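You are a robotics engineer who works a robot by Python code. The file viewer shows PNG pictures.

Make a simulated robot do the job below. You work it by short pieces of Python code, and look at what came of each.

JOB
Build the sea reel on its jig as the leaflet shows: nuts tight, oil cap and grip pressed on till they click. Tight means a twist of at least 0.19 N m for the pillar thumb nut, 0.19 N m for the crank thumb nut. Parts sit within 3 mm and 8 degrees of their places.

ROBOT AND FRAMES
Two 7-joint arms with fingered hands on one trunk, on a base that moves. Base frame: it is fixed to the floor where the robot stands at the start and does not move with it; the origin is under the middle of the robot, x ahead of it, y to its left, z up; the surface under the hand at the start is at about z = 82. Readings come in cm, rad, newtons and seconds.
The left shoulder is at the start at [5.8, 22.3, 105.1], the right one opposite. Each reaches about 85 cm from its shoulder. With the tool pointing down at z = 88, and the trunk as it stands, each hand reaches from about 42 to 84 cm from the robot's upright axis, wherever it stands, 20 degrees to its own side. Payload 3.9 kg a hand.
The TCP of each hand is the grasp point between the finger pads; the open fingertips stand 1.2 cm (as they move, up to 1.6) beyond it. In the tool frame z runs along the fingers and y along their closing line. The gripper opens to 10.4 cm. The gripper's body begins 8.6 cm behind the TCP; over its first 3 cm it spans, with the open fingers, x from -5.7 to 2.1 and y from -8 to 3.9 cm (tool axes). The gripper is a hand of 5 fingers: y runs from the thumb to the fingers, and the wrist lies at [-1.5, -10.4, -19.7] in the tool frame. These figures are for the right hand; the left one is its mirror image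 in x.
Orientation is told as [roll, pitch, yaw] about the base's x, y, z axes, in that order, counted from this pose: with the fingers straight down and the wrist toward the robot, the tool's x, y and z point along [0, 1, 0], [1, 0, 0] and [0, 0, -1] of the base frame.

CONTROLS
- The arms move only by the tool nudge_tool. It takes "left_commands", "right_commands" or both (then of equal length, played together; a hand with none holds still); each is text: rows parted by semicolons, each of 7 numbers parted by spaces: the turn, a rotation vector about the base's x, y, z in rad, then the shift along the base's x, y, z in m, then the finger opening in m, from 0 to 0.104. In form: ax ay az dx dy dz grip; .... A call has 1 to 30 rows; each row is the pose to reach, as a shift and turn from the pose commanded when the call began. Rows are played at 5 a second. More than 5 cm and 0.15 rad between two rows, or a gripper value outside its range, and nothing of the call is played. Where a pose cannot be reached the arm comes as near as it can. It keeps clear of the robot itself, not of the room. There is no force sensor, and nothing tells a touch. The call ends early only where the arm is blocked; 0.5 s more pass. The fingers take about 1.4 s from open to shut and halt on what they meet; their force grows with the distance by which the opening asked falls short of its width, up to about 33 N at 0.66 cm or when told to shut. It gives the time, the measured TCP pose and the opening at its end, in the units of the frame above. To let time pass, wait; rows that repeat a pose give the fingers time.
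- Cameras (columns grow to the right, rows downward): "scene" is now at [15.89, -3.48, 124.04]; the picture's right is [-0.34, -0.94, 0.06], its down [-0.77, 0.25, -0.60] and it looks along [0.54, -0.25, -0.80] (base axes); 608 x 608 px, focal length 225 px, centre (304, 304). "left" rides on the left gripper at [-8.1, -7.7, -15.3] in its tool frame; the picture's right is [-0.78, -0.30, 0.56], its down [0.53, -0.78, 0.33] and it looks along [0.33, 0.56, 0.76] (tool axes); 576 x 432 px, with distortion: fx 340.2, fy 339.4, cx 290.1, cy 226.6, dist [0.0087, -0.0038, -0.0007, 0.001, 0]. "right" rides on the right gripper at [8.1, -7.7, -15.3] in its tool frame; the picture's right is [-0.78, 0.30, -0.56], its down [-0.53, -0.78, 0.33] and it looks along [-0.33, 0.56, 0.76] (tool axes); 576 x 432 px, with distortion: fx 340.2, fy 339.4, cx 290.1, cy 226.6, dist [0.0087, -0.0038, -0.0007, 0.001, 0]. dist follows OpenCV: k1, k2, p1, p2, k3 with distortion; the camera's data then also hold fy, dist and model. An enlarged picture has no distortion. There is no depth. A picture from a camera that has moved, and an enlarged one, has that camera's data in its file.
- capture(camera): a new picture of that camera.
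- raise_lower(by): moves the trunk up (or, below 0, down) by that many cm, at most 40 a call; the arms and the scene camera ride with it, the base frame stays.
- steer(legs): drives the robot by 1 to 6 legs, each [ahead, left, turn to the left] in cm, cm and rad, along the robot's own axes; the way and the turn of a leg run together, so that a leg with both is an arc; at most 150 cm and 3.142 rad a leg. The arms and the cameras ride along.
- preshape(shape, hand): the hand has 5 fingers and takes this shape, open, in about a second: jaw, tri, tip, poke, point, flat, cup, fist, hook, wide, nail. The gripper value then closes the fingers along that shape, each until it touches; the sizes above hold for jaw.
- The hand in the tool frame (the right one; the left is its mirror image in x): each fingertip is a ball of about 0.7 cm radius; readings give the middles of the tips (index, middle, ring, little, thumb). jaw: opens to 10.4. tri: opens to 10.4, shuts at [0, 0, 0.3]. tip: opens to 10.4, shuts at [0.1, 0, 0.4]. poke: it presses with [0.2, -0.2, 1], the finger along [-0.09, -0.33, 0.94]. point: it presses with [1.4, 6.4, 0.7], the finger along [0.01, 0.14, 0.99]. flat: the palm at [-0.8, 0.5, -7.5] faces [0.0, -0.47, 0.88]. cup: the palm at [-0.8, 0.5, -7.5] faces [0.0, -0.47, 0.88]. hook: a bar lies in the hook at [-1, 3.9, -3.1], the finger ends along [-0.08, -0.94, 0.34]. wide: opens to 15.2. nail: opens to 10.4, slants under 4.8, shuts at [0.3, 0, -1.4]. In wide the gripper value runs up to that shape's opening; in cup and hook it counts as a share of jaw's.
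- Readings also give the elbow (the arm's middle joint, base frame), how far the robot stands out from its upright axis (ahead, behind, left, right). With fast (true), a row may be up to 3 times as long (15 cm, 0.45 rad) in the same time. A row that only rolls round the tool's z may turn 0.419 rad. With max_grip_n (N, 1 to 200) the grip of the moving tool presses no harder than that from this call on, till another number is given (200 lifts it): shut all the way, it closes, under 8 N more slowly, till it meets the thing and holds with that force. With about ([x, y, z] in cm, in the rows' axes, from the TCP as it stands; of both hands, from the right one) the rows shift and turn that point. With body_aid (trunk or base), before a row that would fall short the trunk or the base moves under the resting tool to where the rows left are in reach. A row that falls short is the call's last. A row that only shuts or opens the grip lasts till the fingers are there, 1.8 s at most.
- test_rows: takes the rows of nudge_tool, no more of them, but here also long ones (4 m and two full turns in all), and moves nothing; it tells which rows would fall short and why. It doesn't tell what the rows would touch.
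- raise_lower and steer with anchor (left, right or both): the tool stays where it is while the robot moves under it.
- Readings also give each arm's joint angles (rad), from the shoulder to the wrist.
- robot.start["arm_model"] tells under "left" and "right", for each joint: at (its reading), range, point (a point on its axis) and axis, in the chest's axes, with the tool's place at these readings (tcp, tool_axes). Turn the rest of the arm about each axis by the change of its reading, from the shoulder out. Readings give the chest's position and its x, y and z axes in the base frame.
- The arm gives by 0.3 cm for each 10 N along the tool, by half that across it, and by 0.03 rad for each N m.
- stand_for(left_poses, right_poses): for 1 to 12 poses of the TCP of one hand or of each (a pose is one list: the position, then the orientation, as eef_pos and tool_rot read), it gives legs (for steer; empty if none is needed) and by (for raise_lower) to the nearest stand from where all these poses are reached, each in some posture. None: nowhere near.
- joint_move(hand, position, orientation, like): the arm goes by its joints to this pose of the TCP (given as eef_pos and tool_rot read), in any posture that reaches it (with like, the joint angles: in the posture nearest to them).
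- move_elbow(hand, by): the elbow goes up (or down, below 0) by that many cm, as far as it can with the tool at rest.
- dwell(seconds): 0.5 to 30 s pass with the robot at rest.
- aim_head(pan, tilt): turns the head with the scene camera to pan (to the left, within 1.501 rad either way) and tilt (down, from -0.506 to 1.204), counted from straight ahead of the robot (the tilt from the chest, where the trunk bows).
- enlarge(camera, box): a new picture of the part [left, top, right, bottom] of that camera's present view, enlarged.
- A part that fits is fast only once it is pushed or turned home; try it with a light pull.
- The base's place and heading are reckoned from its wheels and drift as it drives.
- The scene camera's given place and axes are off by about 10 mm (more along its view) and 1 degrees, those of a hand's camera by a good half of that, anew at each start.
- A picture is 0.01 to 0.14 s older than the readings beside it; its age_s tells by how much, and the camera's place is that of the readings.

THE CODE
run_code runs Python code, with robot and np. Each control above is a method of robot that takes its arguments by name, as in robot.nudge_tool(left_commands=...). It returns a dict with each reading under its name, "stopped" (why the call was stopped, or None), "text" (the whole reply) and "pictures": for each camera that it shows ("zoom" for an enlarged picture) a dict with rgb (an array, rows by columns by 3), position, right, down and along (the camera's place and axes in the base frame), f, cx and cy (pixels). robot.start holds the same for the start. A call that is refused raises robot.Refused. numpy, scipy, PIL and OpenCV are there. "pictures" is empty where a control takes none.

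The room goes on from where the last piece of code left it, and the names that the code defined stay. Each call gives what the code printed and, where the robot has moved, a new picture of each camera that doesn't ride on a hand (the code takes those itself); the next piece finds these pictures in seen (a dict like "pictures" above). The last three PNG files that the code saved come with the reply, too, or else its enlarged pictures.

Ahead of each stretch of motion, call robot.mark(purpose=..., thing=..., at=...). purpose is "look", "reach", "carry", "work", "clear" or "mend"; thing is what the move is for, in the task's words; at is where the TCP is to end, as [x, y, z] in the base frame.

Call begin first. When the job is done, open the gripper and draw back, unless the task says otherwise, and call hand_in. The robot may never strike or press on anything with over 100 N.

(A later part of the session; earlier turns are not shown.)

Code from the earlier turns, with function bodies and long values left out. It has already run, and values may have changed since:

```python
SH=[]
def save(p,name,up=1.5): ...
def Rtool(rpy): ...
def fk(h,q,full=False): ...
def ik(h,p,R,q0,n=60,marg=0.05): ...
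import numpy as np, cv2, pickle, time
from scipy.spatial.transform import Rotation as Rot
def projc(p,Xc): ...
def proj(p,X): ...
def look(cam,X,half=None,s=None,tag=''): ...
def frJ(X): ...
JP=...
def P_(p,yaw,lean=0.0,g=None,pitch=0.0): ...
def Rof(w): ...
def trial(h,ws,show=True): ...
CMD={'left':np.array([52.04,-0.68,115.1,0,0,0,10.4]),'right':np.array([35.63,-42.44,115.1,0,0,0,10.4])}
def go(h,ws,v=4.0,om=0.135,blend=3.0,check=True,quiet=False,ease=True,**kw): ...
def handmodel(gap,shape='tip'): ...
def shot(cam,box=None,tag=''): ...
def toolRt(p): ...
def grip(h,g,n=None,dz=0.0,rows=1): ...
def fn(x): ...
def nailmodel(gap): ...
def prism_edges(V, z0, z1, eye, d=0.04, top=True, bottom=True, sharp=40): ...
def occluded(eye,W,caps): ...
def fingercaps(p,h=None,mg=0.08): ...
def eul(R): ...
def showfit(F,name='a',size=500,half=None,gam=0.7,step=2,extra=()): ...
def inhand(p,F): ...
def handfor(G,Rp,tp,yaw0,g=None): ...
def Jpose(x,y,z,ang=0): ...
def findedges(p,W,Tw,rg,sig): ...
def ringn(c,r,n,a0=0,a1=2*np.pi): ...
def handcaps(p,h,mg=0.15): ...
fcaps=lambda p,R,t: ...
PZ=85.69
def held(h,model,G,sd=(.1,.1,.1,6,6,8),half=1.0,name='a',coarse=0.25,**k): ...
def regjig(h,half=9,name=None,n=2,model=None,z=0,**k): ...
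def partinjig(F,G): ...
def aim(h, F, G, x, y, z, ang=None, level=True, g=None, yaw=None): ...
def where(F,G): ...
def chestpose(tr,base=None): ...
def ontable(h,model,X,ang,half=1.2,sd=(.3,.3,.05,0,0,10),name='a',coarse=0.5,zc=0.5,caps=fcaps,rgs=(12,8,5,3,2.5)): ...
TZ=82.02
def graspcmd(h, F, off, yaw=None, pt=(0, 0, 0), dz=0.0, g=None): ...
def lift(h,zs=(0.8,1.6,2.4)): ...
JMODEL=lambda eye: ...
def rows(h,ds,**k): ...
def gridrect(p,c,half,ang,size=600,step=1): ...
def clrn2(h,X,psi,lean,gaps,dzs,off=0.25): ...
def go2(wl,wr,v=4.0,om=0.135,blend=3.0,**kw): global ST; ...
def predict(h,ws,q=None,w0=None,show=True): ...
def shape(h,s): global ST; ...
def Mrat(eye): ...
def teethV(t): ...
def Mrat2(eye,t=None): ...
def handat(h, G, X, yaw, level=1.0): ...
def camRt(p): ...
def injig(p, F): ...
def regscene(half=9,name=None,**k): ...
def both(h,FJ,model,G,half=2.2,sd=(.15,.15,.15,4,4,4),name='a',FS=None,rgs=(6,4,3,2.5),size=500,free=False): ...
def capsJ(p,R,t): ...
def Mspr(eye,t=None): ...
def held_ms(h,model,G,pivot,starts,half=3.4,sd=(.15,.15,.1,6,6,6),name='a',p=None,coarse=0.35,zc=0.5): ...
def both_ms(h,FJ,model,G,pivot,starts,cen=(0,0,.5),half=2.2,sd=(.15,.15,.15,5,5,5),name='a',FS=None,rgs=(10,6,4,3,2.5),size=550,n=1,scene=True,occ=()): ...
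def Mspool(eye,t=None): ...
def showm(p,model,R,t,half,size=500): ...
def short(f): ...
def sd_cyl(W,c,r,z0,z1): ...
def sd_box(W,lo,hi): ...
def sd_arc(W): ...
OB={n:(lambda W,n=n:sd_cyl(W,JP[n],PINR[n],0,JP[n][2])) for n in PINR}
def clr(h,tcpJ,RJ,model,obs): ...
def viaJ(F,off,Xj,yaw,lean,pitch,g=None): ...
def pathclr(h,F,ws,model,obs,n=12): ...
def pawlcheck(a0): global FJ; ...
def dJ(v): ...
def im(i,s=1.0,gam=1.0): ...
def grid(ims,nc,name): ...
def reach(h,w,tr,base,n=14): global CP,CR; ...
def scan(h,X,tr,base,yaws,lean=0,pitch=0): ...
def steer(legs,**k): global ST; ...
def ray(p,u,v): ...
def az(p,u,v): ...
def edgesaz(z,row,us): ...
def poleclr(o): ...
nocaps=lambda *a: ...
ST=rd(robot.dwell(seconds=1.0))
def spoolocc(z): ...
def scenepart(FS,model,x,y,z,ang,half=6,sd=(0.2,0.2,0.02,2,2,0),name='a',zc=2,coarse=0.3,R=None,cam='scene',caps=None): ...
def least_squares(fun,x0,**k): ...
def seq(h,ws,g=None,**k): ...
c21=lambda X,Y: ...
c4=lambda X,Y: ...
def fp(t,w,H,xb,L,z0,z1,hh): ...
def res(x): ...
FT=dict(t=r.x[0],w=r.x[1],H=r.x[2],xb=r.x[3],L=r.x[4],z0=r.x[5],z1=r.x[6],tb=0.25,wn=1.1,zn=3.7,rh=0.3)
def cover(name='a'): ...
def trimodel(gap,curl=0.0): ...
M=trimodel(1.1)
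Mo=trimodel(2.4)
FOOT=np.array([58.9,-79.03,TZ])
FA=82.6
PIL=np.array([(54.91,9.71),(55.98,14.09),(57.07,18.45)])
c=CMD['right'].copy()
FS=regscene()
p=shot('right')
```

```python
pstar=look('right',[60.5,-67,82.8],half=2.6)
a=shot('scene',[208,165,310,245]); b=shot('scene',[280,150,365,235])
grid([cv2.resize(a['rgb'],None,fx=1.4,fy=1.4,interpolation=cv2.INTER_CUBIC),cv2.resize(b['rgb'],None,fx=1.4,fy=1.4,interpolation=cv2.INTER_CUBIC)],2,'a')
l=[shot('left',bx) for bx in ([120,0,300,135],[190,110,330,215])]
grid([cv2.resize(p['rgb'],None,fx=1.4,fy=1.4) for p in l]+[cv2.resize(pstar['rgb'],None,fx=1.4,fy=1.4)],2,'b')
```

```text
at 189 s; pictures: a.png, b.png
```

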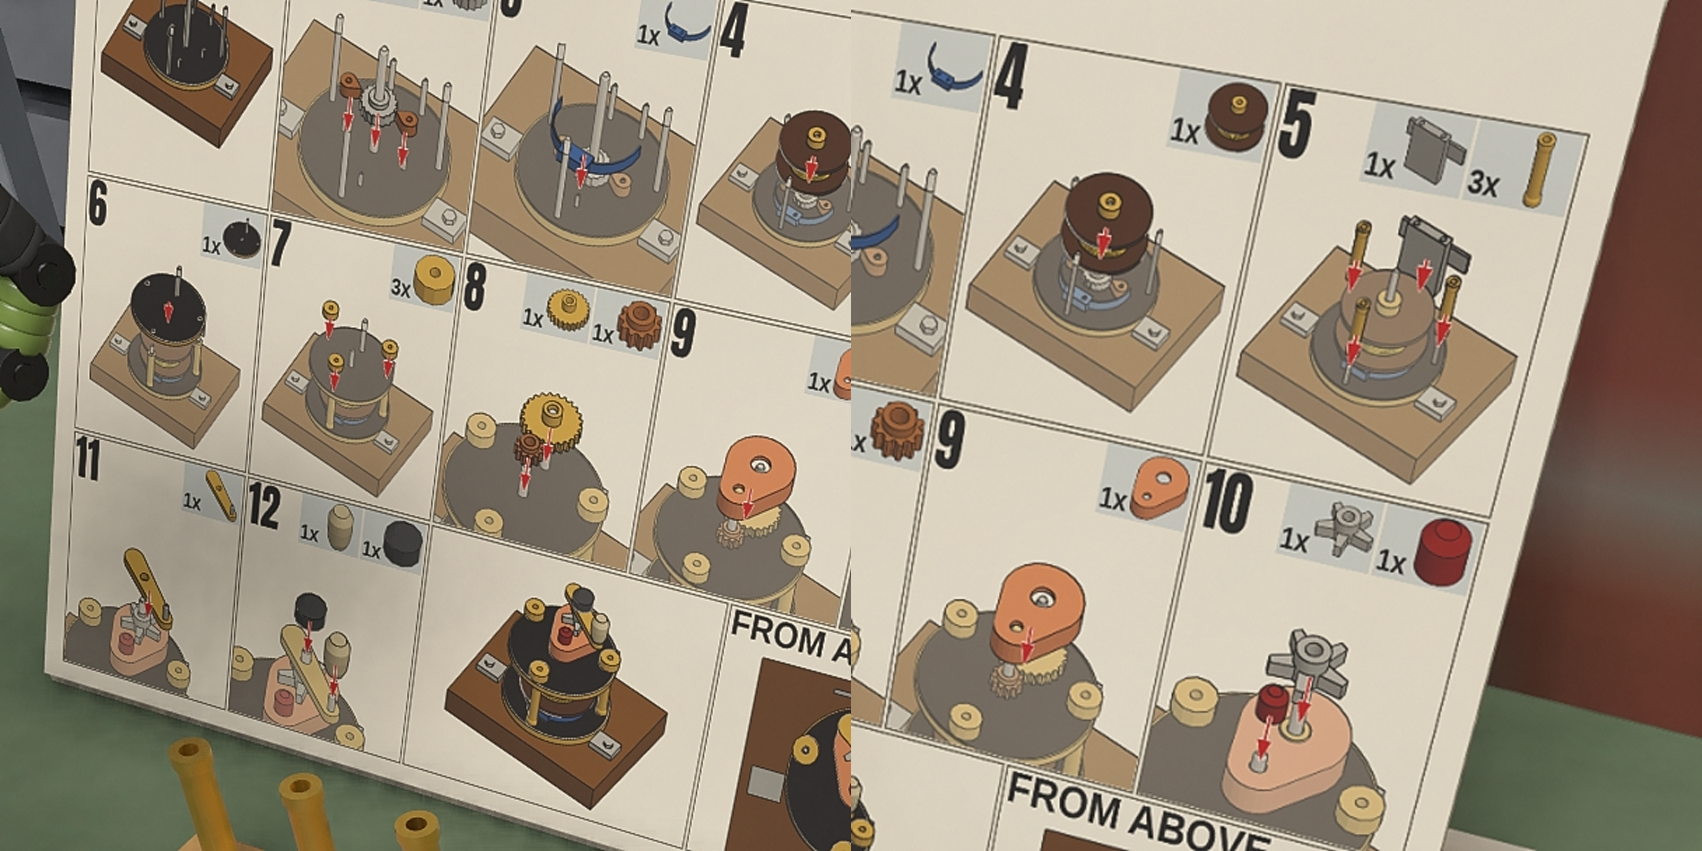

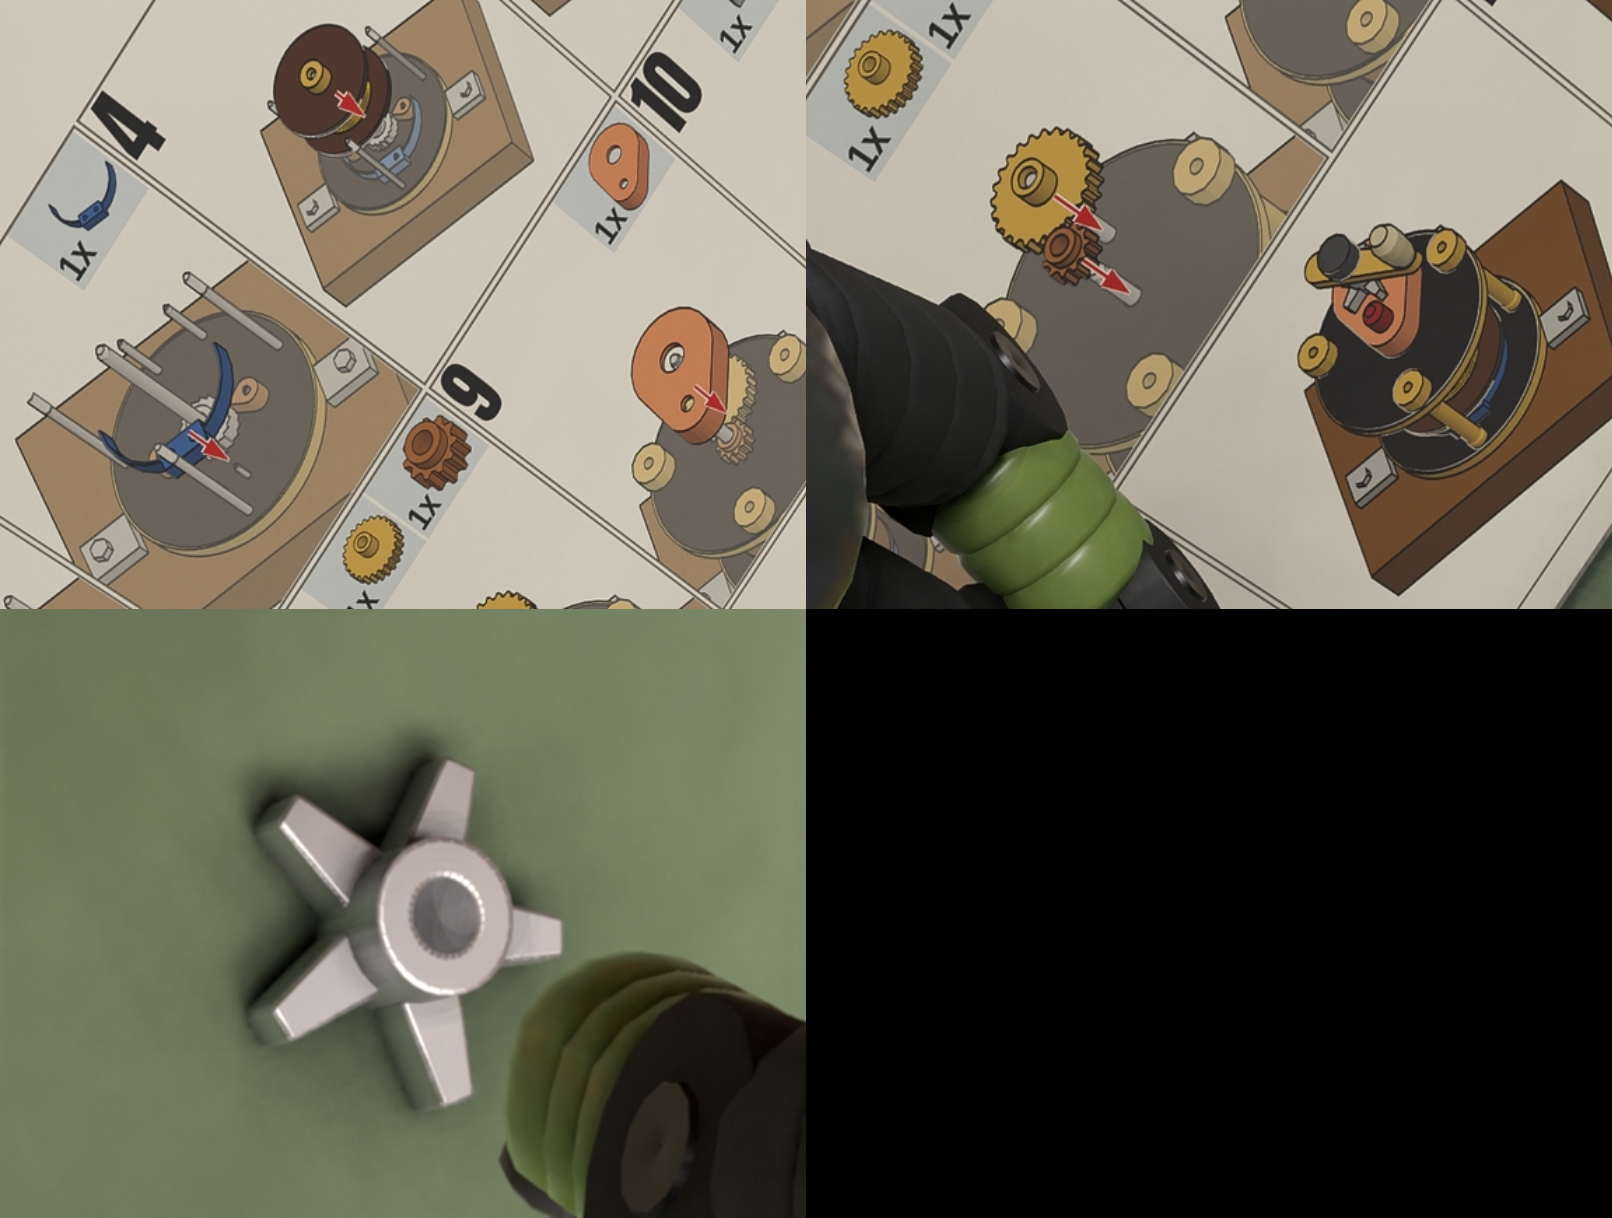

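```python
a=shot('scene',[20,150,150,280]); b=shot('scene',[0,100,230,330])
grid([cv2.resize(a['rgb'],None,fx=1.35,fy=1.35,interpolation=cv2.INTER_CUBIC),cv2.resize(b['rgb'],None,fx=1.35,fy=1.35,interpolation=cv2.INTER_CUBIC)],2,'a')
# stored pictures that look toward the left neighbour
X=np.array([70,110,80.]); c=[]
for p in SH:
    R,t=camRt(p); Pc=(X-t)@R
    if Pc[2]>10 and p['box'] is None:
        uv=projc(p,Pc[None])[0]; H_,Wd=p['rgb'].shape[:2]
        if abs(Pc[0]/Pc[2])<1.6 and -30<uv[0]<Wd+30 and -30<uv[1]<H_+30: c.append(p['id'])
print([(i,SH[i]['cam'],SH[i]['st']['time_s']) for i in c])
```

```text
[(11, 'left', 0.0), (13, 'scene', 1.5), (63, 'right', 19.2), (75, 'right', 23.1), (81, 'right', 25.1), (94, 'right', 47.0)]
at 189 s; pictures: a.png
```

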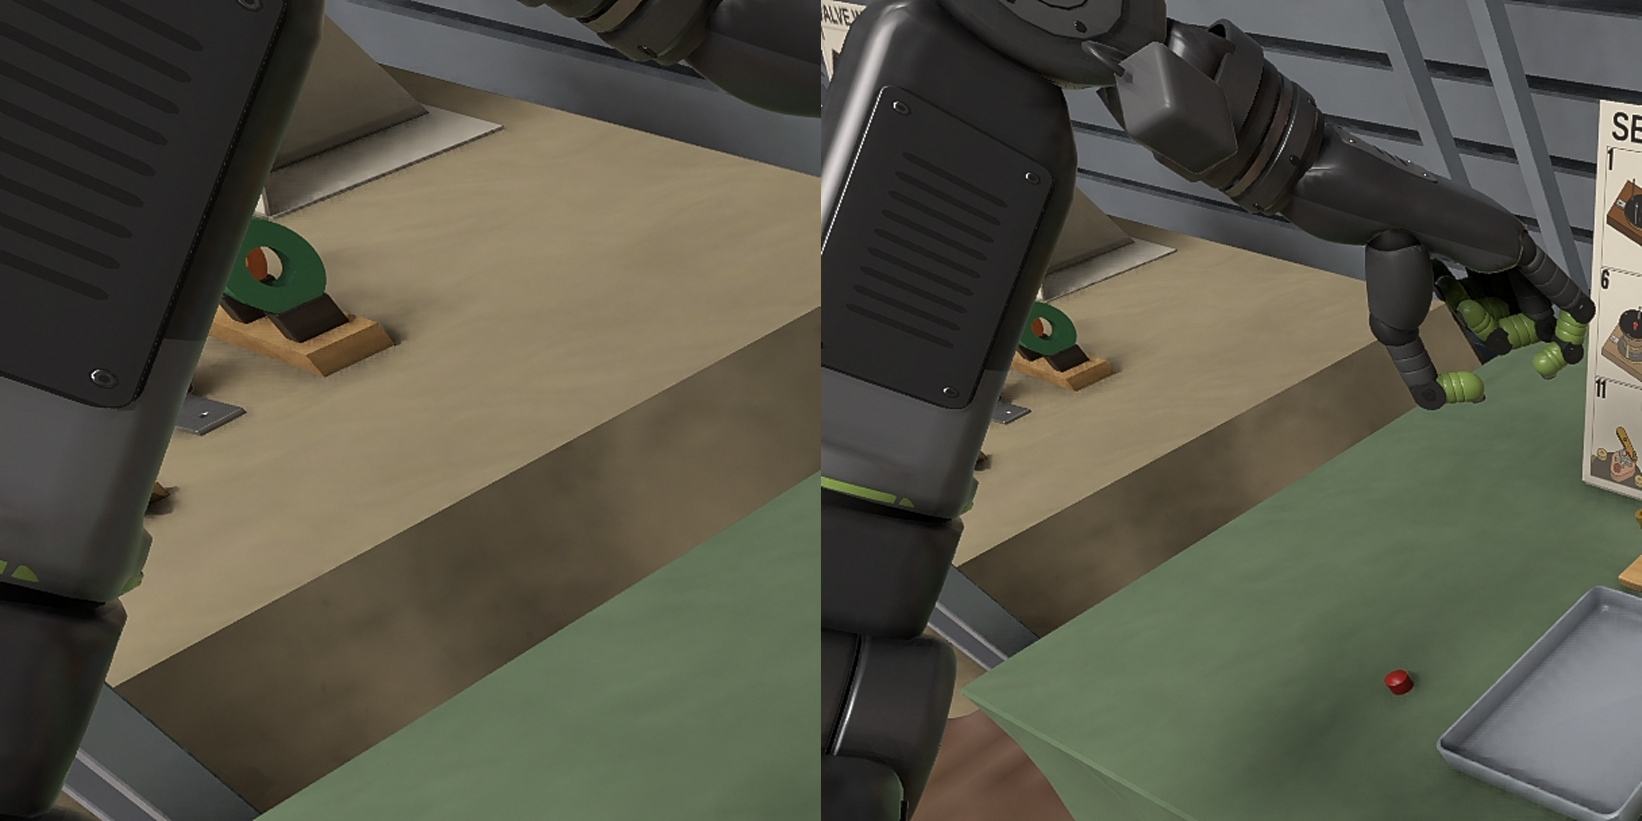

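```python
def boxocc(P,eye,lo,hi,eps=0.02):
    lo=np.array(lo)+eps; hi=np.array(hi)-eps; D=eye-P
    with np.errstate(all='ignore'): a=(lo-P)/D; b=(hi-P)/D
    t0=np.minimum(a,b).max(1); t1=np.maximum(a,b).min(1)
    return (t1>np.maximum(t0,0))&(t0<1)
def rectV(x0,x1,y0,y1): return [(x0,y0),(x1,y0),(x1,y1),(x0,y1)]
def cull(E,eye,boxes,extra=None):
    out=[]
    for P,T in E:
        m=np.ones(len(P),bool)
        for lo,hi in boxes: m&=~boxocc(P,eye,lo,hi)
        if m.any(): out.append((P[m],T[m]))
    return out
def Mfoot(eye,f=None):
    f=f or FT
    B=[((-f['t'],-f['w'],0),(f['t'],f['w'],f['H'])),((f['xb']-f['tb'],-f['L'],f['z0']),(f['xb'],f['L'],f['z1'])),((f['t'],-f['wn'],2*2.85-f['zn']),(f['xb']-f['tb'],f['wn'],f['zn']))]
    E=[]
    for lo,hi in B[:2]: E+=prism_edges(rectV(lo[0],hi[0],lo[1],hi[1]),lo[2],hi[2],eye,d=0.12)
    E+=[ringn((0,s*1.607,f['H']),f['rh'],14) for s in (-1,1)]
    return cull(E,eye,B)
lean=12
wd=P_([58.9,-79.0,90.6],FA-180,lean,3.0)
robot.mark(purpose='reach',thing='foot',at=[58.9,-79,90.6])
go('right',[P_([59.5,-75,95.5],-80,9,3.0),wd],blend=4)
Ff=ontable('right',Mfoot,FOOT,FA,half=5.5,sd=(0.4,0.4,0.1,0.3,0.3,3),name='a',coarse=0.7,zc=3.5,caps=fcaps)
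save(shot('right'),'b',1.6)
```

```text
right t 191.4 at [ 58.9  -79.02  90.47 -97.17  12.15  -0.11   3.08] err [ 0.   -0.02 -0.13  0.23  0.15 -0.11] q [ 1.79  0.77 -1.86  0.52  1.16 -1.28  1.61] elbow [ 26. -58. 110.]
   tips [[0.82, 2.27, 0.34], [-0.91, 2.14, 0.4], [-2.49, -0.69, -5.53], [-3.57, -0.77, -6.22], [-0.04, -2.34, 0.28]] chest [-2.84, -14.19, 109.21]
t [ 58.89 -78.92  82.1 ] rpy [-0.2 -0.3 82.6] q (0.46, 354, 359) sd [0.02 0.03 0.06 0.24 0.2  0.24]
tool [ 58.86 -79.08  90.44] part in tool [-1.73 -0.17  8.15] shot 363
at 191 s; pictures: scene, a.png, b.png
```

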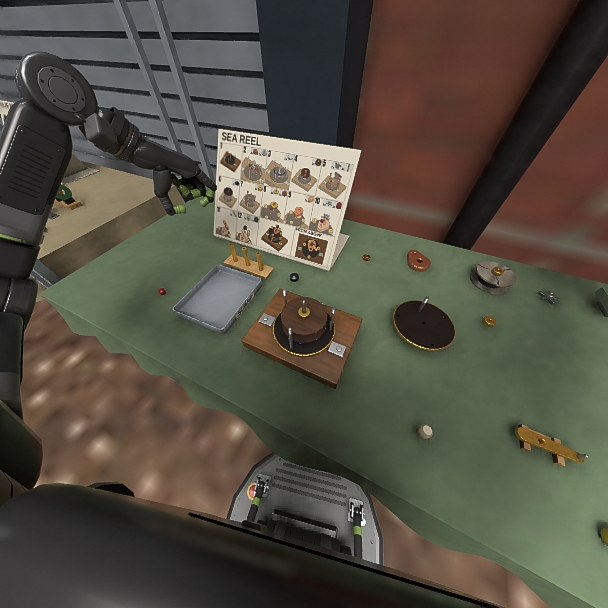

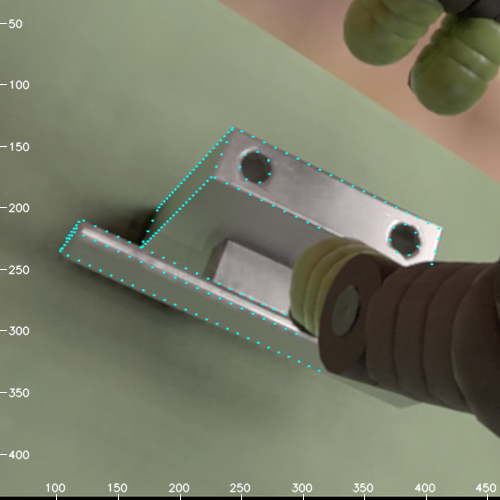

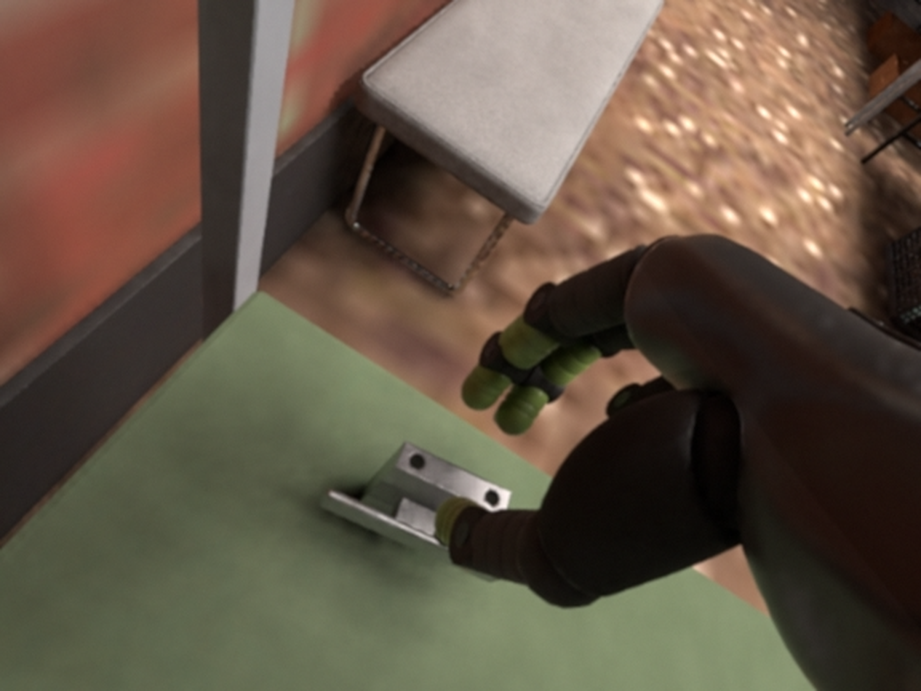

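```python
w=graspcmd('right',Ff,(0,-0.07,0.38),pt=(0,0,5.0),g=2.4)
c=CMD['right'].copy()
robot.mark(purpose='reach',thing='foot',at=[float(x) for x in w[:3]])
seq('right',[c+(w-c)*s for s in (0.2,0.5,0.8,0.95,1.0)])
Ff=ontable('right',Mfoot,Ff['t'],FA,half=5.5,sd=(0.2,0.2,0.1,0.3,0.3,2),name='a',coarse=0.3,zc=3.5,caps=fcaps)
G=inhand(Ff['views'][0],Ff); print('tips in foot',((np.array(ST['right_fingertips'])-G[1])@G[0])[[0,1,4]].round(2))
```

```text
right t 193.3 at [ 58.67 -79.    87.56 -97.17  12.15  -0.11   2.39] err [-0.16 -0.08 -0.08  0.23  0.15 -0.11] q [ 1.74  0.78 -1.85  0.53  1.14 -1.24  1.65] elbow [ 26. -58. 110.]
t [ 58.84 -78.92  82.18] rpy [-0.1 -0.3 82.9] q (0.27, 339, 343) sd [0.02 0.03 0.05 0.24 0.2  0.23]
tool [ 58.69 -79.04  87.56] part in tool [-0.99 -0.14  5.29] shot 365
tips in foot [[-2.   -0.78  5.2 ]
 [-2.06  0.95  4.89]
 [ 1.9   0.05  5.05]]
at 193 s; pictures: scene, a.png
```

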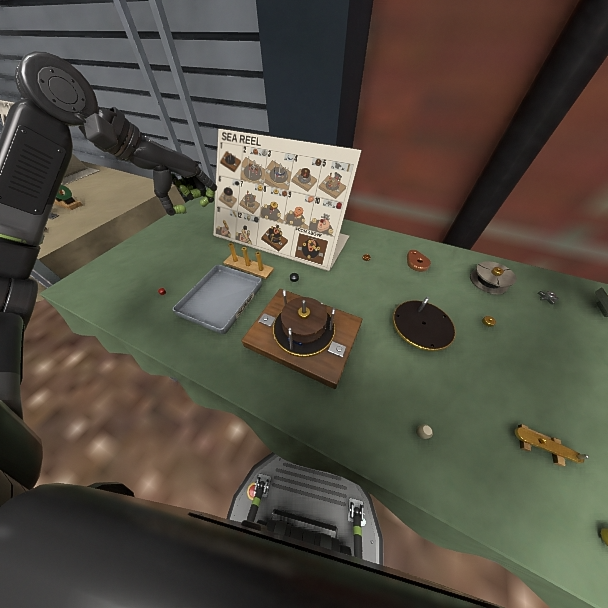

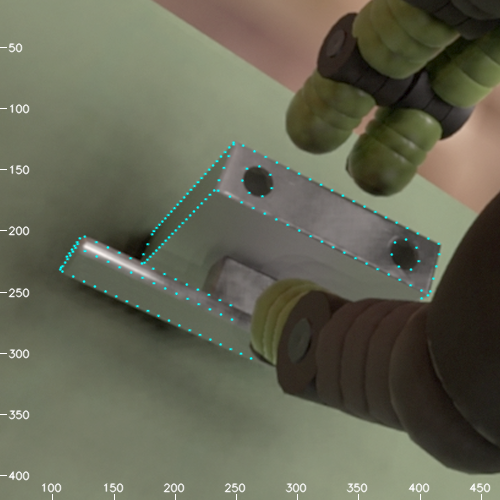

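```python
grip('right',0,14)
robot.mark(purpose='carry',thing='foot',at=[float(x) for x in CMD['right'][:3]+[0,0,2.4]])
lift('right')
Gf,F,ts=held('right',Mfoot,G,sd=(0.2,0.2,0.2,5,5,4),half=5.5,coarse=0.4)
print(eul(Rof(CMD['right'])@Gf[0]),'tips in foot',((np.array(ST['right_fingertips'])-Gf[1])@Gf[0])[[0,1,4]].round(2))
Rp,tp=Jpose(5.62,0,5.6,0)
wj=handfor(Gf,Rp,tp,166); print(wj)
ws=[P_([58,-72,96],-70,8),P_([58,-50,101],30,0),P_([50,-24,100.5],110,5),wj+[1.5,-2,3,-8,0,0,0],wj,wj-[0,0,4.8,0,0,0,0]]
trial('right',ws); o=predict('right',ws); print(poleclr(o))
```

```text
right t 194.8 at [ 58.69 -78.99  87.54 -97.17  12.03  -0.11   0.61] err [-0.14 -0.07 -0.1   0.23  0.03 -0.11] q [ 1.74  0.78 -1.85  0.53  1.14 -1.24  1.65] elbow [ 26. -58. 110.]
   tips [[0.76, 1.11, 0.47], [-0.95, 1.1, 0.4], [-2.49, -0.62, -5.99], [-3.61, -0.7, -6.52], [-0.06, -0.98, 0.3]] chest [-2.83, -14.19, 109.2]
right t 195.8 at [ 58.76 -78.87  90.13 -97.17  12.03  -0.11   0.47] err [-0.07  0.05  0.09  0.23  0.03 -0.11] q [ 1.78  0.78 -1.83  0.54  1.13 -1.28  1.62] elbow [ 26. -58. 110.]
   tips [[0.76, 1.11, 0.47], [-0.95, 1.1, 0.4], [-2.52, -0.44, -6.52], [-3.71, -0.51, -7.04], [-0.06, -0.98, 0.3]] chest [-2.83, -14.19, 109.2]
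t [ 59.05 -78.74  84.59] rpy [-1.  -3.1 83. ] q (0.27, 376, 382) sd [0.02 0.02 0.06 0.36 0.25 0.16]
in hand [-0.93 -0.22  5.41] turned by [2.8 1.  0.6] shot 366
[-1.032 -3.175 82.758] tips in foot [[-1.05 -0.71  5.23]
 [-1.05  0.98  4.98]
 [ 1.04  0.12  5.13]]
[ 41.92   -8.124  96.777 165.899  10.976  -3.177     nan]
every row is in reach 
right ok False lowest elbow [ 25. -59. 111.] end q [ 1.92 -0.3  -2.21  0.59  2.79 -1.92 -2.04] end elbow [ 31. -25. 115.]
(17.8, array([ 17., -64., 114.]))
at 196 s; pictures: scene, a.png
```

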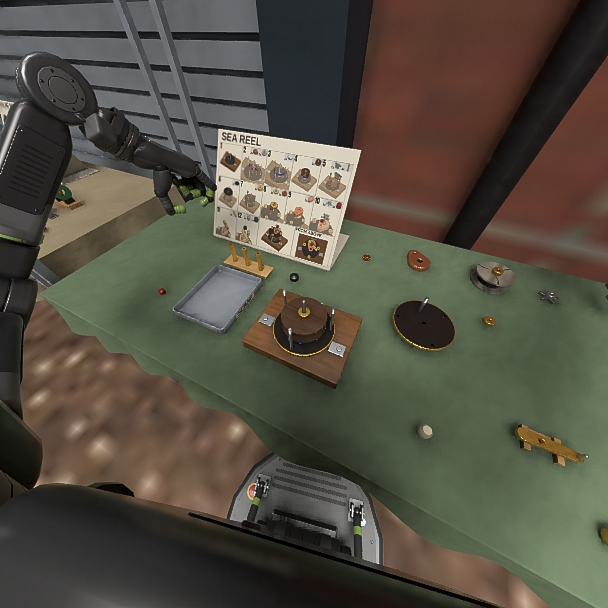

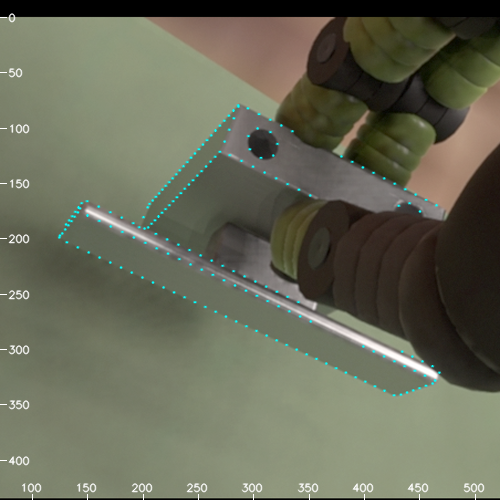

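```python
def sweep(h,X,base,tr,y0,q0,lean=0,pitch=0,step=10):
    CR_,CP_=chestpose(tr,base); out={}
    for sgn in (1,-1):
        q=np.array(q0)
        for k in range(0,25):
            y=y0+sgn*step*k; w=P_(X,y,lean,None,pitch)
            q,ok=ik(h,CR_.T@(w[:3]-CP_),CR_.T@Rof(w),q,80 if k==0 else 30,0.03)
            if not ok: break
            e=CP_+CR_@fk(h,q,True)[2][3]; out[y]=(q.copy(),e)
    return out
qB=[1.81,0.4,-1.62,1.83,1.81,-0.88,-0.19]
def standat(y): return [-3.48+0.247*(y+14.36),y,0]
for yb in (-14.4,-8,-3):
    B=standat(yb); print('BASE',np.round(B,1))
    for nm,X in (('stR',frJ([2,-5.5,PZ+7.3])),('stL',frJ([2,5.5,PZ+7.3])),('stF',frJ([-5.8,0,PZ+7.3])),('post',frJ([3.5,0,PZ+11.5]))):
        o=sweep('right',X,B,3,100,qB); ys=sorted(o); print('  ',nm,ys[0] if ys else None,ys[-1] if ys else None,'min elbow z',min(round(v[1][2]) for v in o.values()) if ys else None)
    wjj=wj.copy(); CR_,CP_=chestpose(3,B); q=np.array(qB)
    for s in np.linspace(0,1,9):
        w=wj.copy(); w[3]=90+(wj[3]-90)*s; q,ok=ik('right',CR_.T@(w[:3]-CP_),CR_.T@Rof(w),q,40,0.03)
    print('   foot',ok,q.round(2))
    for nm,X,y0 in (('star',[60.5,-67,83],-30),('pinion',[67,-20,82],10),('cover',[68,-35,83],0)):
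        o=sweep('right',X,B,3,y0,[1.7,0.8,-1.6,0.8,1.5,-1.2,0.2]); ys=sorted(o); print('  ',nm,ys[0] if ys else None,ys[-1] if ys else None)
```

```text
BASE [ -3.5 -14.4   0. ]
   stR -110 240 min elbow z 109
   stL -60 180 min elbow z 109
   stF -80 260 min elbow z 109
   post -100 210 min elbow z 111
   foot False [ 2.06 -0.34 -2.37  0.55  2.83 -1.98 -2.08]
   star -90 20
   pinion -40 60
   cover -60 50
BASE [-1.9 -8.   0. ]
   stR -120 250 min elbow z 109
   stL -100 240 min elbow z 109
   stF -90 270 min elbow z 109
   post -120 230 min elbow z 111
   foot True [ 1.9   0.02 -1.7   0.96  2.43 -1.98 -1.77]
   star -90 10
   pinion -70 70
   cover -80 50
BASE [-0.7 -3.   0. ]
   stR -110 250 min elbow z 109
   stL -110 250 min elbow z 109
   stF 50 270 min elbow z 109
   post -120 240 min elbow z 111
   foot True [ 1.87  0.2  -1.62  1.17  2.38 -1.98 -1.71]
   star -80 -10
   pinion -80 70
   cover -90 50
at 196 s; pictures: none, as the robot has not moved
```

```python
robot.mark(purpose='carry',thing='foot',at=[float(x) for x in wj[:3]])
go('right',[P_([58,-73,96],-72,8),P_([55,-52,101],10,3),P_([48.5,-34,101],85,5)],blend=4)
steer([[1.6,6.4,0.0]])
Gf,F,ts=held('right',Mfoot,Gf,sd=(0.2,0.2,0.2,3,3,3),half=5.5,coarse=0.3)
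wj=handfor(Gf,*Jpose(5.62,0,5.2,0),166); print(wj)
ws=[wj+[2,-5,3.5,-22,-2,0,0],wj]
trial('right',ws); o=predict('right',ws); trial('right',ws+[wj-[0,0,4.8,0,0,0,0]])
```

```text
right t 201.9 at [ 48.46 -34.15 101.03  85.08   5.33   0.     0.47] err [-0.04 -0.15  0.03  0.08  0.33  0.  ] q [ 1.9   0.81 -1.52  1.35  2.22 -1.45 -0.86] elbow [ 24. -59. 114.]
   tips [[0.76, 1.11, 0.47], [-0.95, 1.1, 0.4], [-2.54, -0.39, -6.51], [-3.71, -0.51, -7.04], [-0.06, -0.98, 0.3]] chest [-2.73, -14.16, 109.05]
base [ -3.48  -14.36   -0.001] [-2.15 -7.96 -0.  ]
left t 203.5 at [ 51.81  26.46 101.9  -40.11  -0.29  -0.17   3.14] err [ 0.41  0.04 -0.05 -0.06 -0.11  0.  ] q [ 1.35  0.99 -0.6   1.54  1.51 -1.6  -0.26] elbow [ 21.  42. 104.]
right t 203.5 at [ 49.9  -27.54 101.04  85.08   5.16   0.06   0.47] err [0.05 0.01 0.04 0.03 0.16 0.06] q [ 1.9   0.81 -1.52  1.36  2.22 -1.45 -0.86] elbow [ 26. -52. 114.]
time_s: 203.5
left_eef_pos: [51.81, 26.46, 101.9]
left_tool_rot: [-0.005, -0.003, -0.7]
left_finger_gap: 3.14
left_shape: nail
left_fingertips: [[-0.24, 2.19, -1.4], [0.92, -0.41, -4.71], [2.55, -0.67, -5.58], [3.59, -0.75, -6.18], [-0.22, -2.27, -1.46]]
left_joint angles: [1.351, 0.99, -0.602, 1.536, 1.511, -1.602, -0.264]
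left_elbow: [21.17, 41.65, 103.83]
right_eef_pos: [49.9, -27.54, 101.04]
r
t [ 50.35 -27.79  95.49] rpy [  5.7  -2.9 -95. ] q (0.25, 378, 379) sd [0.02 0.02 0.06 0.33 0.24 0.16]
in hand [-0.93 -0.19  5.46] turned by [-0.4  0.2 -0.2] shot 367
[ 41.915  -8.134  96.433 165.81   10.808  -2.787     nan]
every row is in reach 
right ok True lowest elbow [ 35. -33. 112.] end q [ 1.85  0.05 -1.64  1.01  2.37 -1.98 -1.73] end elbow [ 35. -29. 114.]
every row is in reach
at 203 s; pictures: scene, a.png
```

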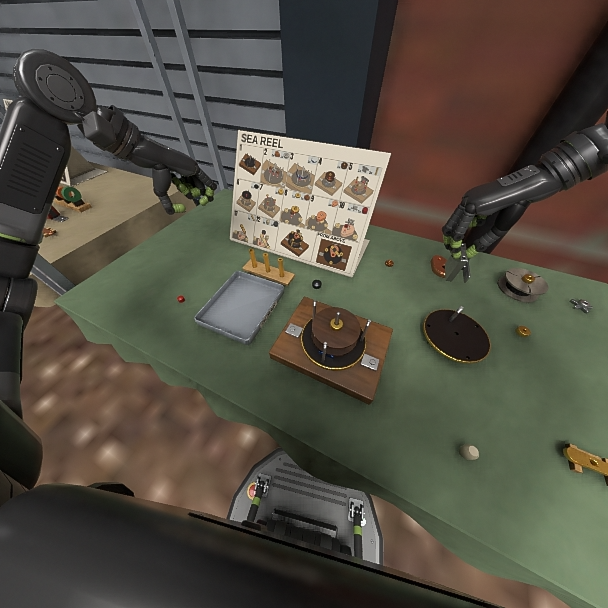

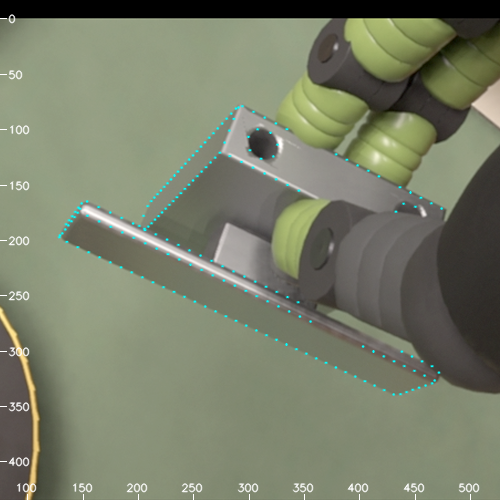

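```python
EXTRAOCC=spoolocc(1.3)
FS=regscene()
wj=handfor(Gf,*Jpose(5.66,0,5.0,0),166)
ws=[wj+[2,-5,3.7,-22,-2,0,0],wj]
if np.linalg.norm(FS['t'][:2]-[36.52,-6.73])<0.35:
    go('right',ws,v=3,blend=3)
    Gf,F,ts=held('right',Mfoot,Gf,sd=(0.2,0.2,0.2,3,3,3),half=5.5,coarse=0.3)
    def partocc(R,t,caps): return [(R@np.array(a,float)+t,R@np.array(b,float)+t,r) for a,b,r in caps]
    FOOTC=[((0,-1.9,z),(0,1.9,z),0.7) for z in np.arange(0.4,5.6,0.7)]+[((1.6,-3.7,z),(1.6,3.7,z),0.55) for z in (2.3,2.85,3.4)]
    EXTRAOCC=spoolocc(1.3)+partocc(np.eye(3),np.array([5.62,0,5.0]),FOOTC)
    FJ=regjig('right',name='b'); where(FJ,Gf)
    save(shot('right'),'c',1.6)
```

```text
t [36.48 -6.9  85.67] rpy [  0.   -0.  -14.1] q (0.25, 654, 667) sd [0.02 0.01 0.04 0.08 0.14 0.06]
right t 206.3 at [ 41.99  -8.19  96.28 165.81  10.89  -2.98   0.57] err [ 0.04 -0.05  0.05  0.    0.08 -0.19] q [ 1.82  0.04 -1.57  1.    2.31 -2.01 -1.7 ] elbow [ 35. -29. 113.]
   tips [[0.74, 1.04, 0.32], [-0.84, 0.95, 0.41], [-2.54, -0.39, -6.51], [-3.71, -0.51, -7.04], [-0.16, -1.03, 0.29]] chest [-0.99, -7.59, 108.93]
t [41.8  -8.39 90.73] rpy [ -1.7   1.4 -13.2] q (0.48, 367, 370) sd [0.02 0.02 0.06 0.29 0.32 0.17]
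in hand [-0.8  -0.1   5.47] turned by [-1.1  1.7 -1. ] shot 369
t [36.26 -6.97 85.67] rpy [  0.   -0.  -13.7] q (0.27, 494, 517) sd [0.01 0.01 0.03 0.09 0.12 0.06]
part in jig [ 5.72 -0.07  5.06] [-1.8  1.4  0.5]
at 206 s; pictures: scene, a.png, b.png, c.png
```

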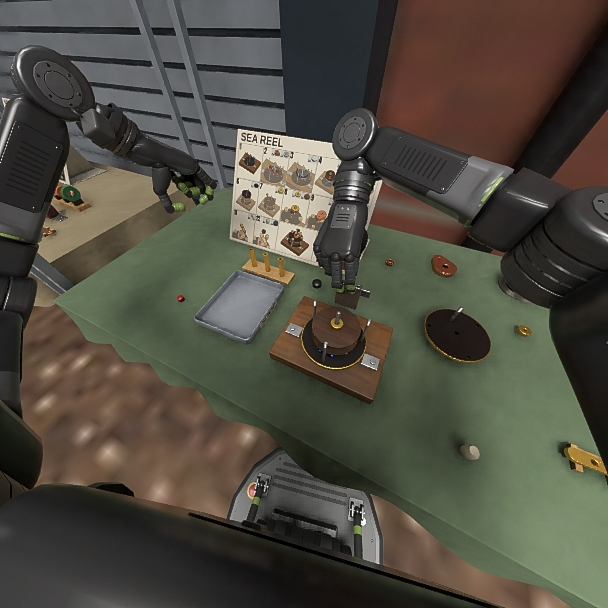

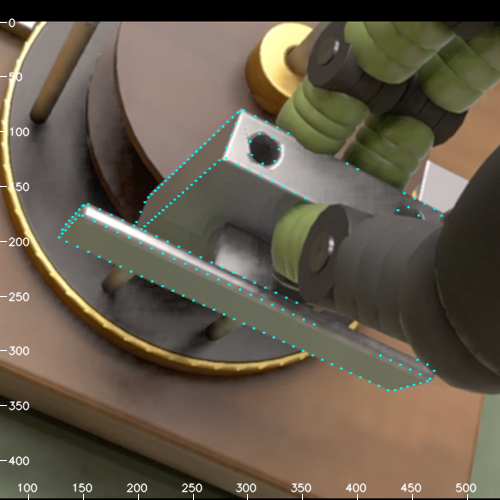

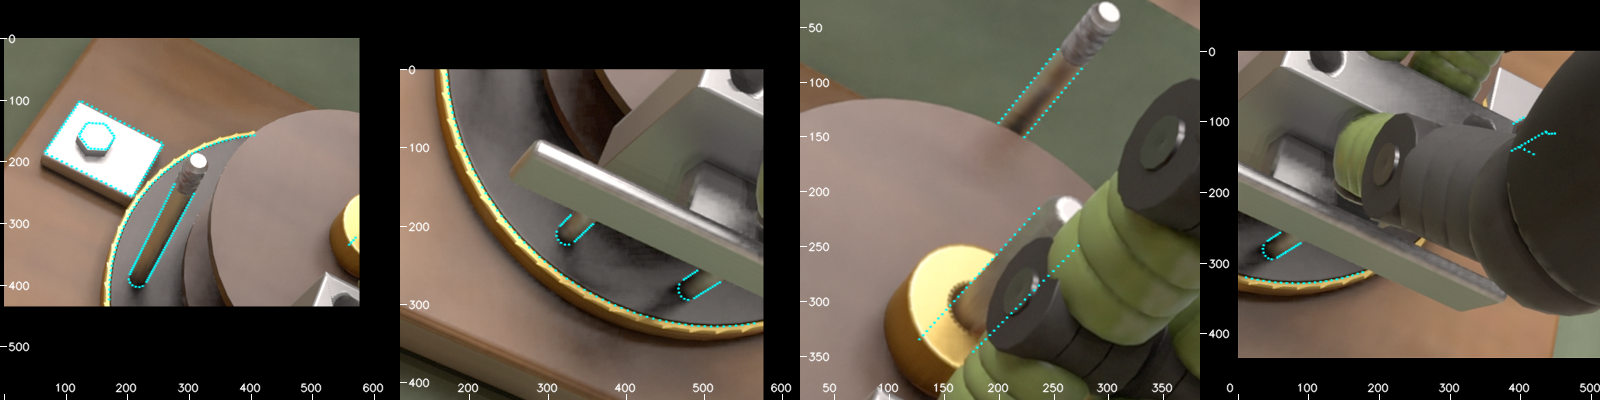

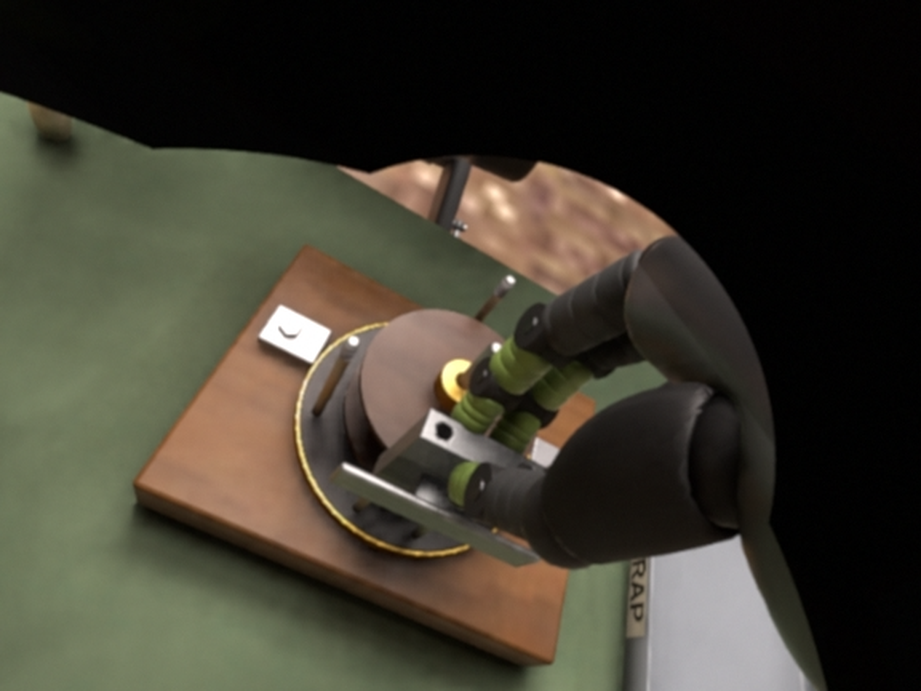

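```python
print(short(both)[:2200]); print(short(partinjig))
FS=regscene()
Rj,tj=partinjig(FJ,Gf)
F=scenepart(FS,Mfoot,*tj,0,R=Rj,half=5,sd=(0.15,0.15,0.15,2,2,2),zc=2.5,name='b')
```

```text
FS copy to_bool if_true pop_top regscene + NULL call0 =>FS; partinjig + NULL FJ, G call2 unpack_sequence =>R, t; FJ 'R' [] t, R L0 (0, 0, 0.5) list_extend @ + @ FJ 't' [] + =>X; look + NULL h X, half ('half',) call_kw =>ph; look + NULL 'scene' X, half ('half',) call_kw =>ps; injig + NULL ph, FJ call2 =>qh; injig + NULL ps, FS call2 =>qs; free h qh L3 <fn> make_function set_function_attribute closure =>caps; register + NULL qh qs L2 model, R t, sd caps 0 rgs ('caps', 'coarse', 'rgs') call_kw =>F; showfit + NULL F name, size ('size',) call_kw F 'ts' store_subscr inhand + NULL qh F call2 =>G2; print + NULL 'in hand' G2 1 [] .round + NULL|self 2 call1 'shift' G2 1 [] G 1 [] - .round + NULL|self 2 call1 'turned' np .degrees + NULL|self Rot .from_matrix + NULL|self G2 0 [] G 0 [] .T @ call1 .as_rotvec + NULL|self call0 call1 .round + NULL|self 1 call1 call6 pop_top G2 F L2 RET;
fromhand + NULL F 'views' [] 0 [] G call2 unpack_sequence =>R, t; F 'R' [] .T R @ F 'R' [] .T t, F 't' [] - @ L2 RET;
t [36.5  -6.84 85.78] rpy [ -0.  -0. -14.] q (0.25, 655, 667) sd [0.02 0.01 0.04 0.08 0.14 0.06]
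t [41.81 -8.13 90.8 ] rpy [ -0.8   2.7 -12.4] q (0.52, 316, 320) sd [0.07 0.02 0.08 0.28 0.44 0.39]
scene : part in jig [5.47 0.04 5.01] [-0.8  2.7  1.6]
at 206 s; pictures: b.png
```

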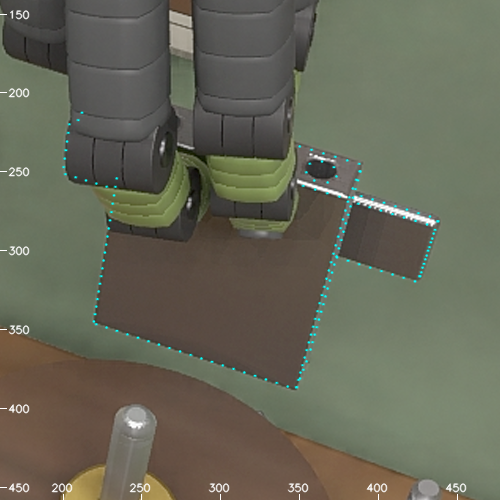

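```python
def jointfit(h,FJ,FS,model,th0,thsd,R,t,half,zc,sd=(0.2,2.5),extra=(),rgs=(6,4,3,2.5),name='a',occ=()):
    """fit pose (jig frame) and sizes in the hand and scene views, each with its own eye"""
    X=lambda F:F['R']@(t+R@[0,0,zc])+F['t']
    vs=[injig(look(h,X(FJ),half=half),FJ),injig(look('scene',X(FS),half=half),FS)]+list(extra)
    keys=list(thsd); ts_=np.array([thsd[k] for k in keys]); th=np.array([th0[k] for k in keys],float)
    ps=np.r_[[sd[0]]*3,[np.radians(sd[1])]*2,np.radians(sd[2] if len(sd)>2 else sd[1])]
    x=np.zeros(6+len(keys)); sc=np.r_[ps,ts_]
    def pose(x): return Rot.from_rotvec(x[3:6]).as_matrix()@R,t+x[:3]
    def par(x): d=dict(th0); d.update(zip(keys,th+x[6:])); return d
    def pts(x,eye):
        E=model(eye,par(x)); return np.concatenate([e[0] for e in E]),np.concatenate([e[1] for e in E])
    for rg in rgs:
        data=[]
        for p in vs:
            Rr,tt=pose(x); tc=camRt(p)[1]; eye=(tc-tt)@Rr; P,T=pts(x,eye); Wp=P@Rr.T+tt; Tw=T@Rr.T
            cp=[c for hh in ('left','right') for c in handcaps(p,hh)]+[(np.array(a,float),np.array(b,float),r) for a,b,r in occ]
            oc=occluded(tc,Wp,cp); uv=proj(p,Wp); H_,Wd=p['rgb'].shape[:2]
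            ok=np.where(~oc&(uv[:,0]>4)&(uv[:,0]<Wd-5)&(uv[:,1]>4)&(uv[:,1]<H_-5))[0]
            if len(ok)<5: continue
            J=np.zeros((len(ok),3,len(keys)))
            for k in range(len(keys)):
                xx=x.copy(); xx[6+k]+=1e-5; P2=pts(xx,eye)[0]
                if len(P2)==len(P): J[:,:,k]=(P2-P)[ok]/1e-5
            data.append((p,P[ok],J,x[6:].copy())+tuple(findedges(p,Wp[ok],Tw[ok],rg,max(0.9,rg/4))))
        def res(x,raw=False):
            Rr,tt=pose(x); r=[]
            for p,P,J,x0,q,n,wt in data:
                e=((proj(p,(P+J@(x[6:]-x0))@Rr.T+tt)-q)*n).sum(1)
                r.append(e[wt>0.3] if raw else wt*np.sign(e)*np.sqrt(2*(np.sqrt(1+(e/0.7)**2)-1))*0.7/2.0)
            return r if raw else np.concatenate(r+[x/sc])
        r=least_squares(res,x,x_scale=sc,max_nfev=12); x=r.x
    Rr,tt=pose(x); S=np.sqrt(np.diag(np.linalg.inv(r.jac.T@r.jac)))
    F=dict(R=Rr,t=tt,views=[d[0] for d in data],pts=[(d[1]+d[2]@(x[6:]-d[3]))@Rr.T+tt for d in data],q=[round(float(np.median(np.abs(e))),2) for e in res(x,True)],sd=S[:6]*[1,1,1,57.3,57.3,57.3],x=x,par=par(x))
    F['ts']=showfit(F,name,600)
    if keys: print({k:round(float(F['par'][k]),3) for k in keys})
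    return inhand(vs[0],F),F
Gn,F=jointfit('right',FJ,FS,Mfoot,FT,dict(t=0.04,w=0.05,H=0.08,xb=0.05,L=0.06,z0=0.08,z1=0.08,tb=0.04,rh=0.03),Rj,tj,5,2.8)
print(Gn[1].round(2))
```

```text
t [5.57 0.03 4.89] rpy [-1.3  2.5  0.4] q [0.29, 0.49] sd [0.02 0.01 0.03 0.1  0.21 0.1 ]
{'t': 0.538, 'w': 2.317, 'H': 5.845, 'xb': 1.866, 'L': 4.026, 'z0': 1.918, 'z1': 3.815, 'tb': 0.177, 'rh': 0.309}
[-0.93  0.04  5.63]
at 206 s; pictures: a.png
```

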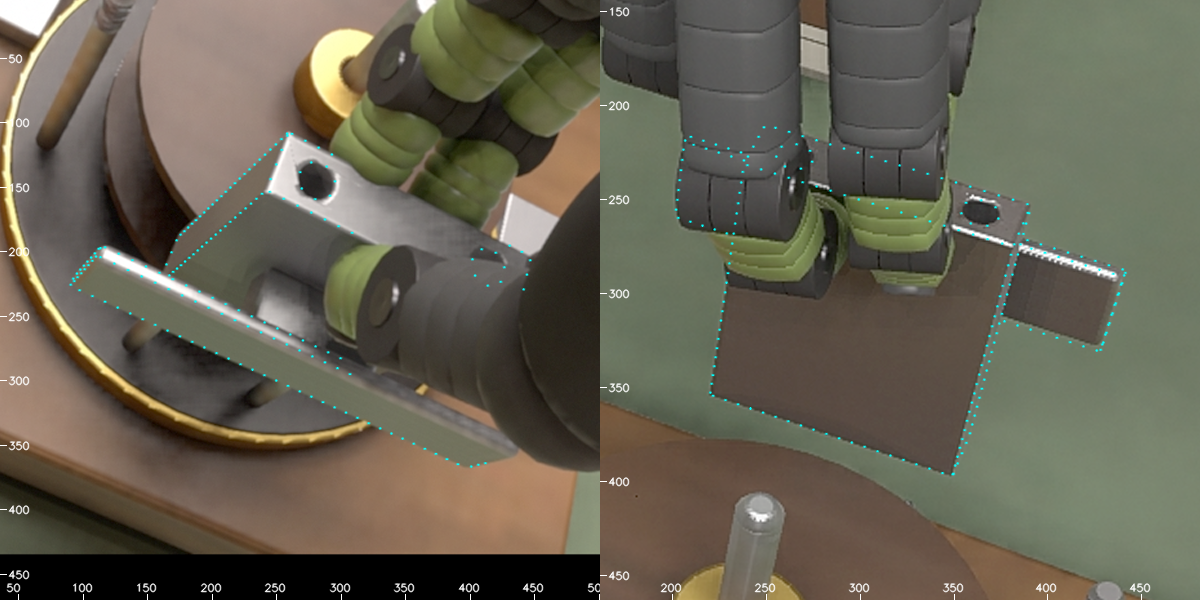

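```python
print(short(handcaps)[:700]); print(short(fingercaps)[900:2000])
```

```text
p 'st' [] =>st; np .array + NULL|self st, h '_fingertips' + [] call1 =>T, T; (0, 1) [] T (4, 1) [] - 1.5 - =>gap, st; h '_shape' + [] =>sh, sh; 'nail' bool(==) if_false gap 4.8 bool(<) if_false nailmodel + NULL gap call1 jump_forward handmodel + NULL gap call1 unpack_sequence =>P, r; P, h 'right' bool(==) if_false 1 jump_forward -1 1 1 L3 * =>P; np .vstack + NULL|self P None None 2 : [] T L2 call1 =>P; np .r_ r None None 2 : [] 0.75 L1 5 * L2 [] =>r; sh ('tri', 'jaw', 'wide') contains_op if_false sh 'tri' bool(==) if_false 1 L1 jump_forward L0 (1, 2, 3) list_extend get_iter for_iter =>j; np .linspace + NULL|self T, j [] T, j [] L0 (0, 1.5, -4) list_extend + 6 call3 =>q; np .vstack + NULL|sel
bute closure jump_forward h st L2 <fn> make_function set_function_attribute closure =>f; C get_iter a b r swap L0 swap get_iter for_iter unpack_sequence =>a, b; =>r, f; a call1 f b call1 r L3 list_append jump_backward end_for pop_top swap =>r; =>b; =>a; RET; swap pop_top swap =>r; =>b; =>a; reraise
at 206 s; pictures: none, as the robot has not moved
```

```python
def jawmodel(gap):
    P,r=trimodel(gap); I=P[54:81]
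    P[81:108]=I+[-1.75,0.1,-0.35]; P[108:135]=I+[-3.3,0.2,-1.5]
    return P,r
def modelof(st,h):
    T=np.array(st[h+'_fingertips']); gap=T[0,1]-T[4,1]-1.5; sh=st[h+'_shape']
    if sh=='nail' and gap<4.8: return nailmodel(gap)
    return {'tri':trimodel,'jaw':jawmodel,'wide':jawmodel}.get(sh,handmodel)(gap)
def hcaps(p,h,mg=0.04):
    st=p['st']; P,r=modelof(st,h); P=P*[1 if h=='right' else -1,1,1]
    P=np.vstack([P[::2],np.array(st[h+'_fingertips'])]); r=np.r_[r[::2],[0.74]*4,0.82]+mg
    if p['cam']==h: R,t=toolRt(p)
    else:
        R,t=Rtool(st[h+'_tool_rot']),np.array(st[h+'_eef_pos'])
        if p.get('fix') is not None: R,t=p['fix'][0]@R,p['fix'][0]@t+p['fix'][1]
    return [(x,x,rr) for x,rr in zip(P@R.T+t,r)]
handcaps_old=handcaps
def handcaps(p,h): return hcaps(p,h)
allcaps=lambda p,R=None,t=None:hcaps(p,'left')+hcaps(p,'right')
Gn,F=jointfit('right',FJ,FS,Mfoot,FT,dict(t=0.04,w=0.05,H=0.06,xb=0.05,L=0.06,z0=0.08,z1=0.08,tb=0.04,rh=0.03),F['R'],F['t'],5,2.8)
print(Gn[1].round(2))
w=aim('right',FJ,Gn,5.62,0,3.4,0); print(w-CMD['right']); trial('right',[w,aim('right',FJ,Gn,5.62,0,0.5,0)])
```

```text
t [5.56 0.04 4.88] rpy [-1.4  2.3  0.4] q [0.38, 0.35] sd [0.02 0.01 0.03 0.12 0.25 0.1 ]
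{'t': 0.528, 'w': 2.322, 'H': 5.785, 'xb': 1.869, 'L': 4.024, 'z0': 1.858, 'z1': 3.737, 'tb': 0.201, 'rh': 0.318}
[-0.94  0.05  5.63]
[-0.199 -0.129 -1.472 -0.412 -1.389  2.234    nan]
every row is in reach
at 206 s; pictures: scene, a.png
```

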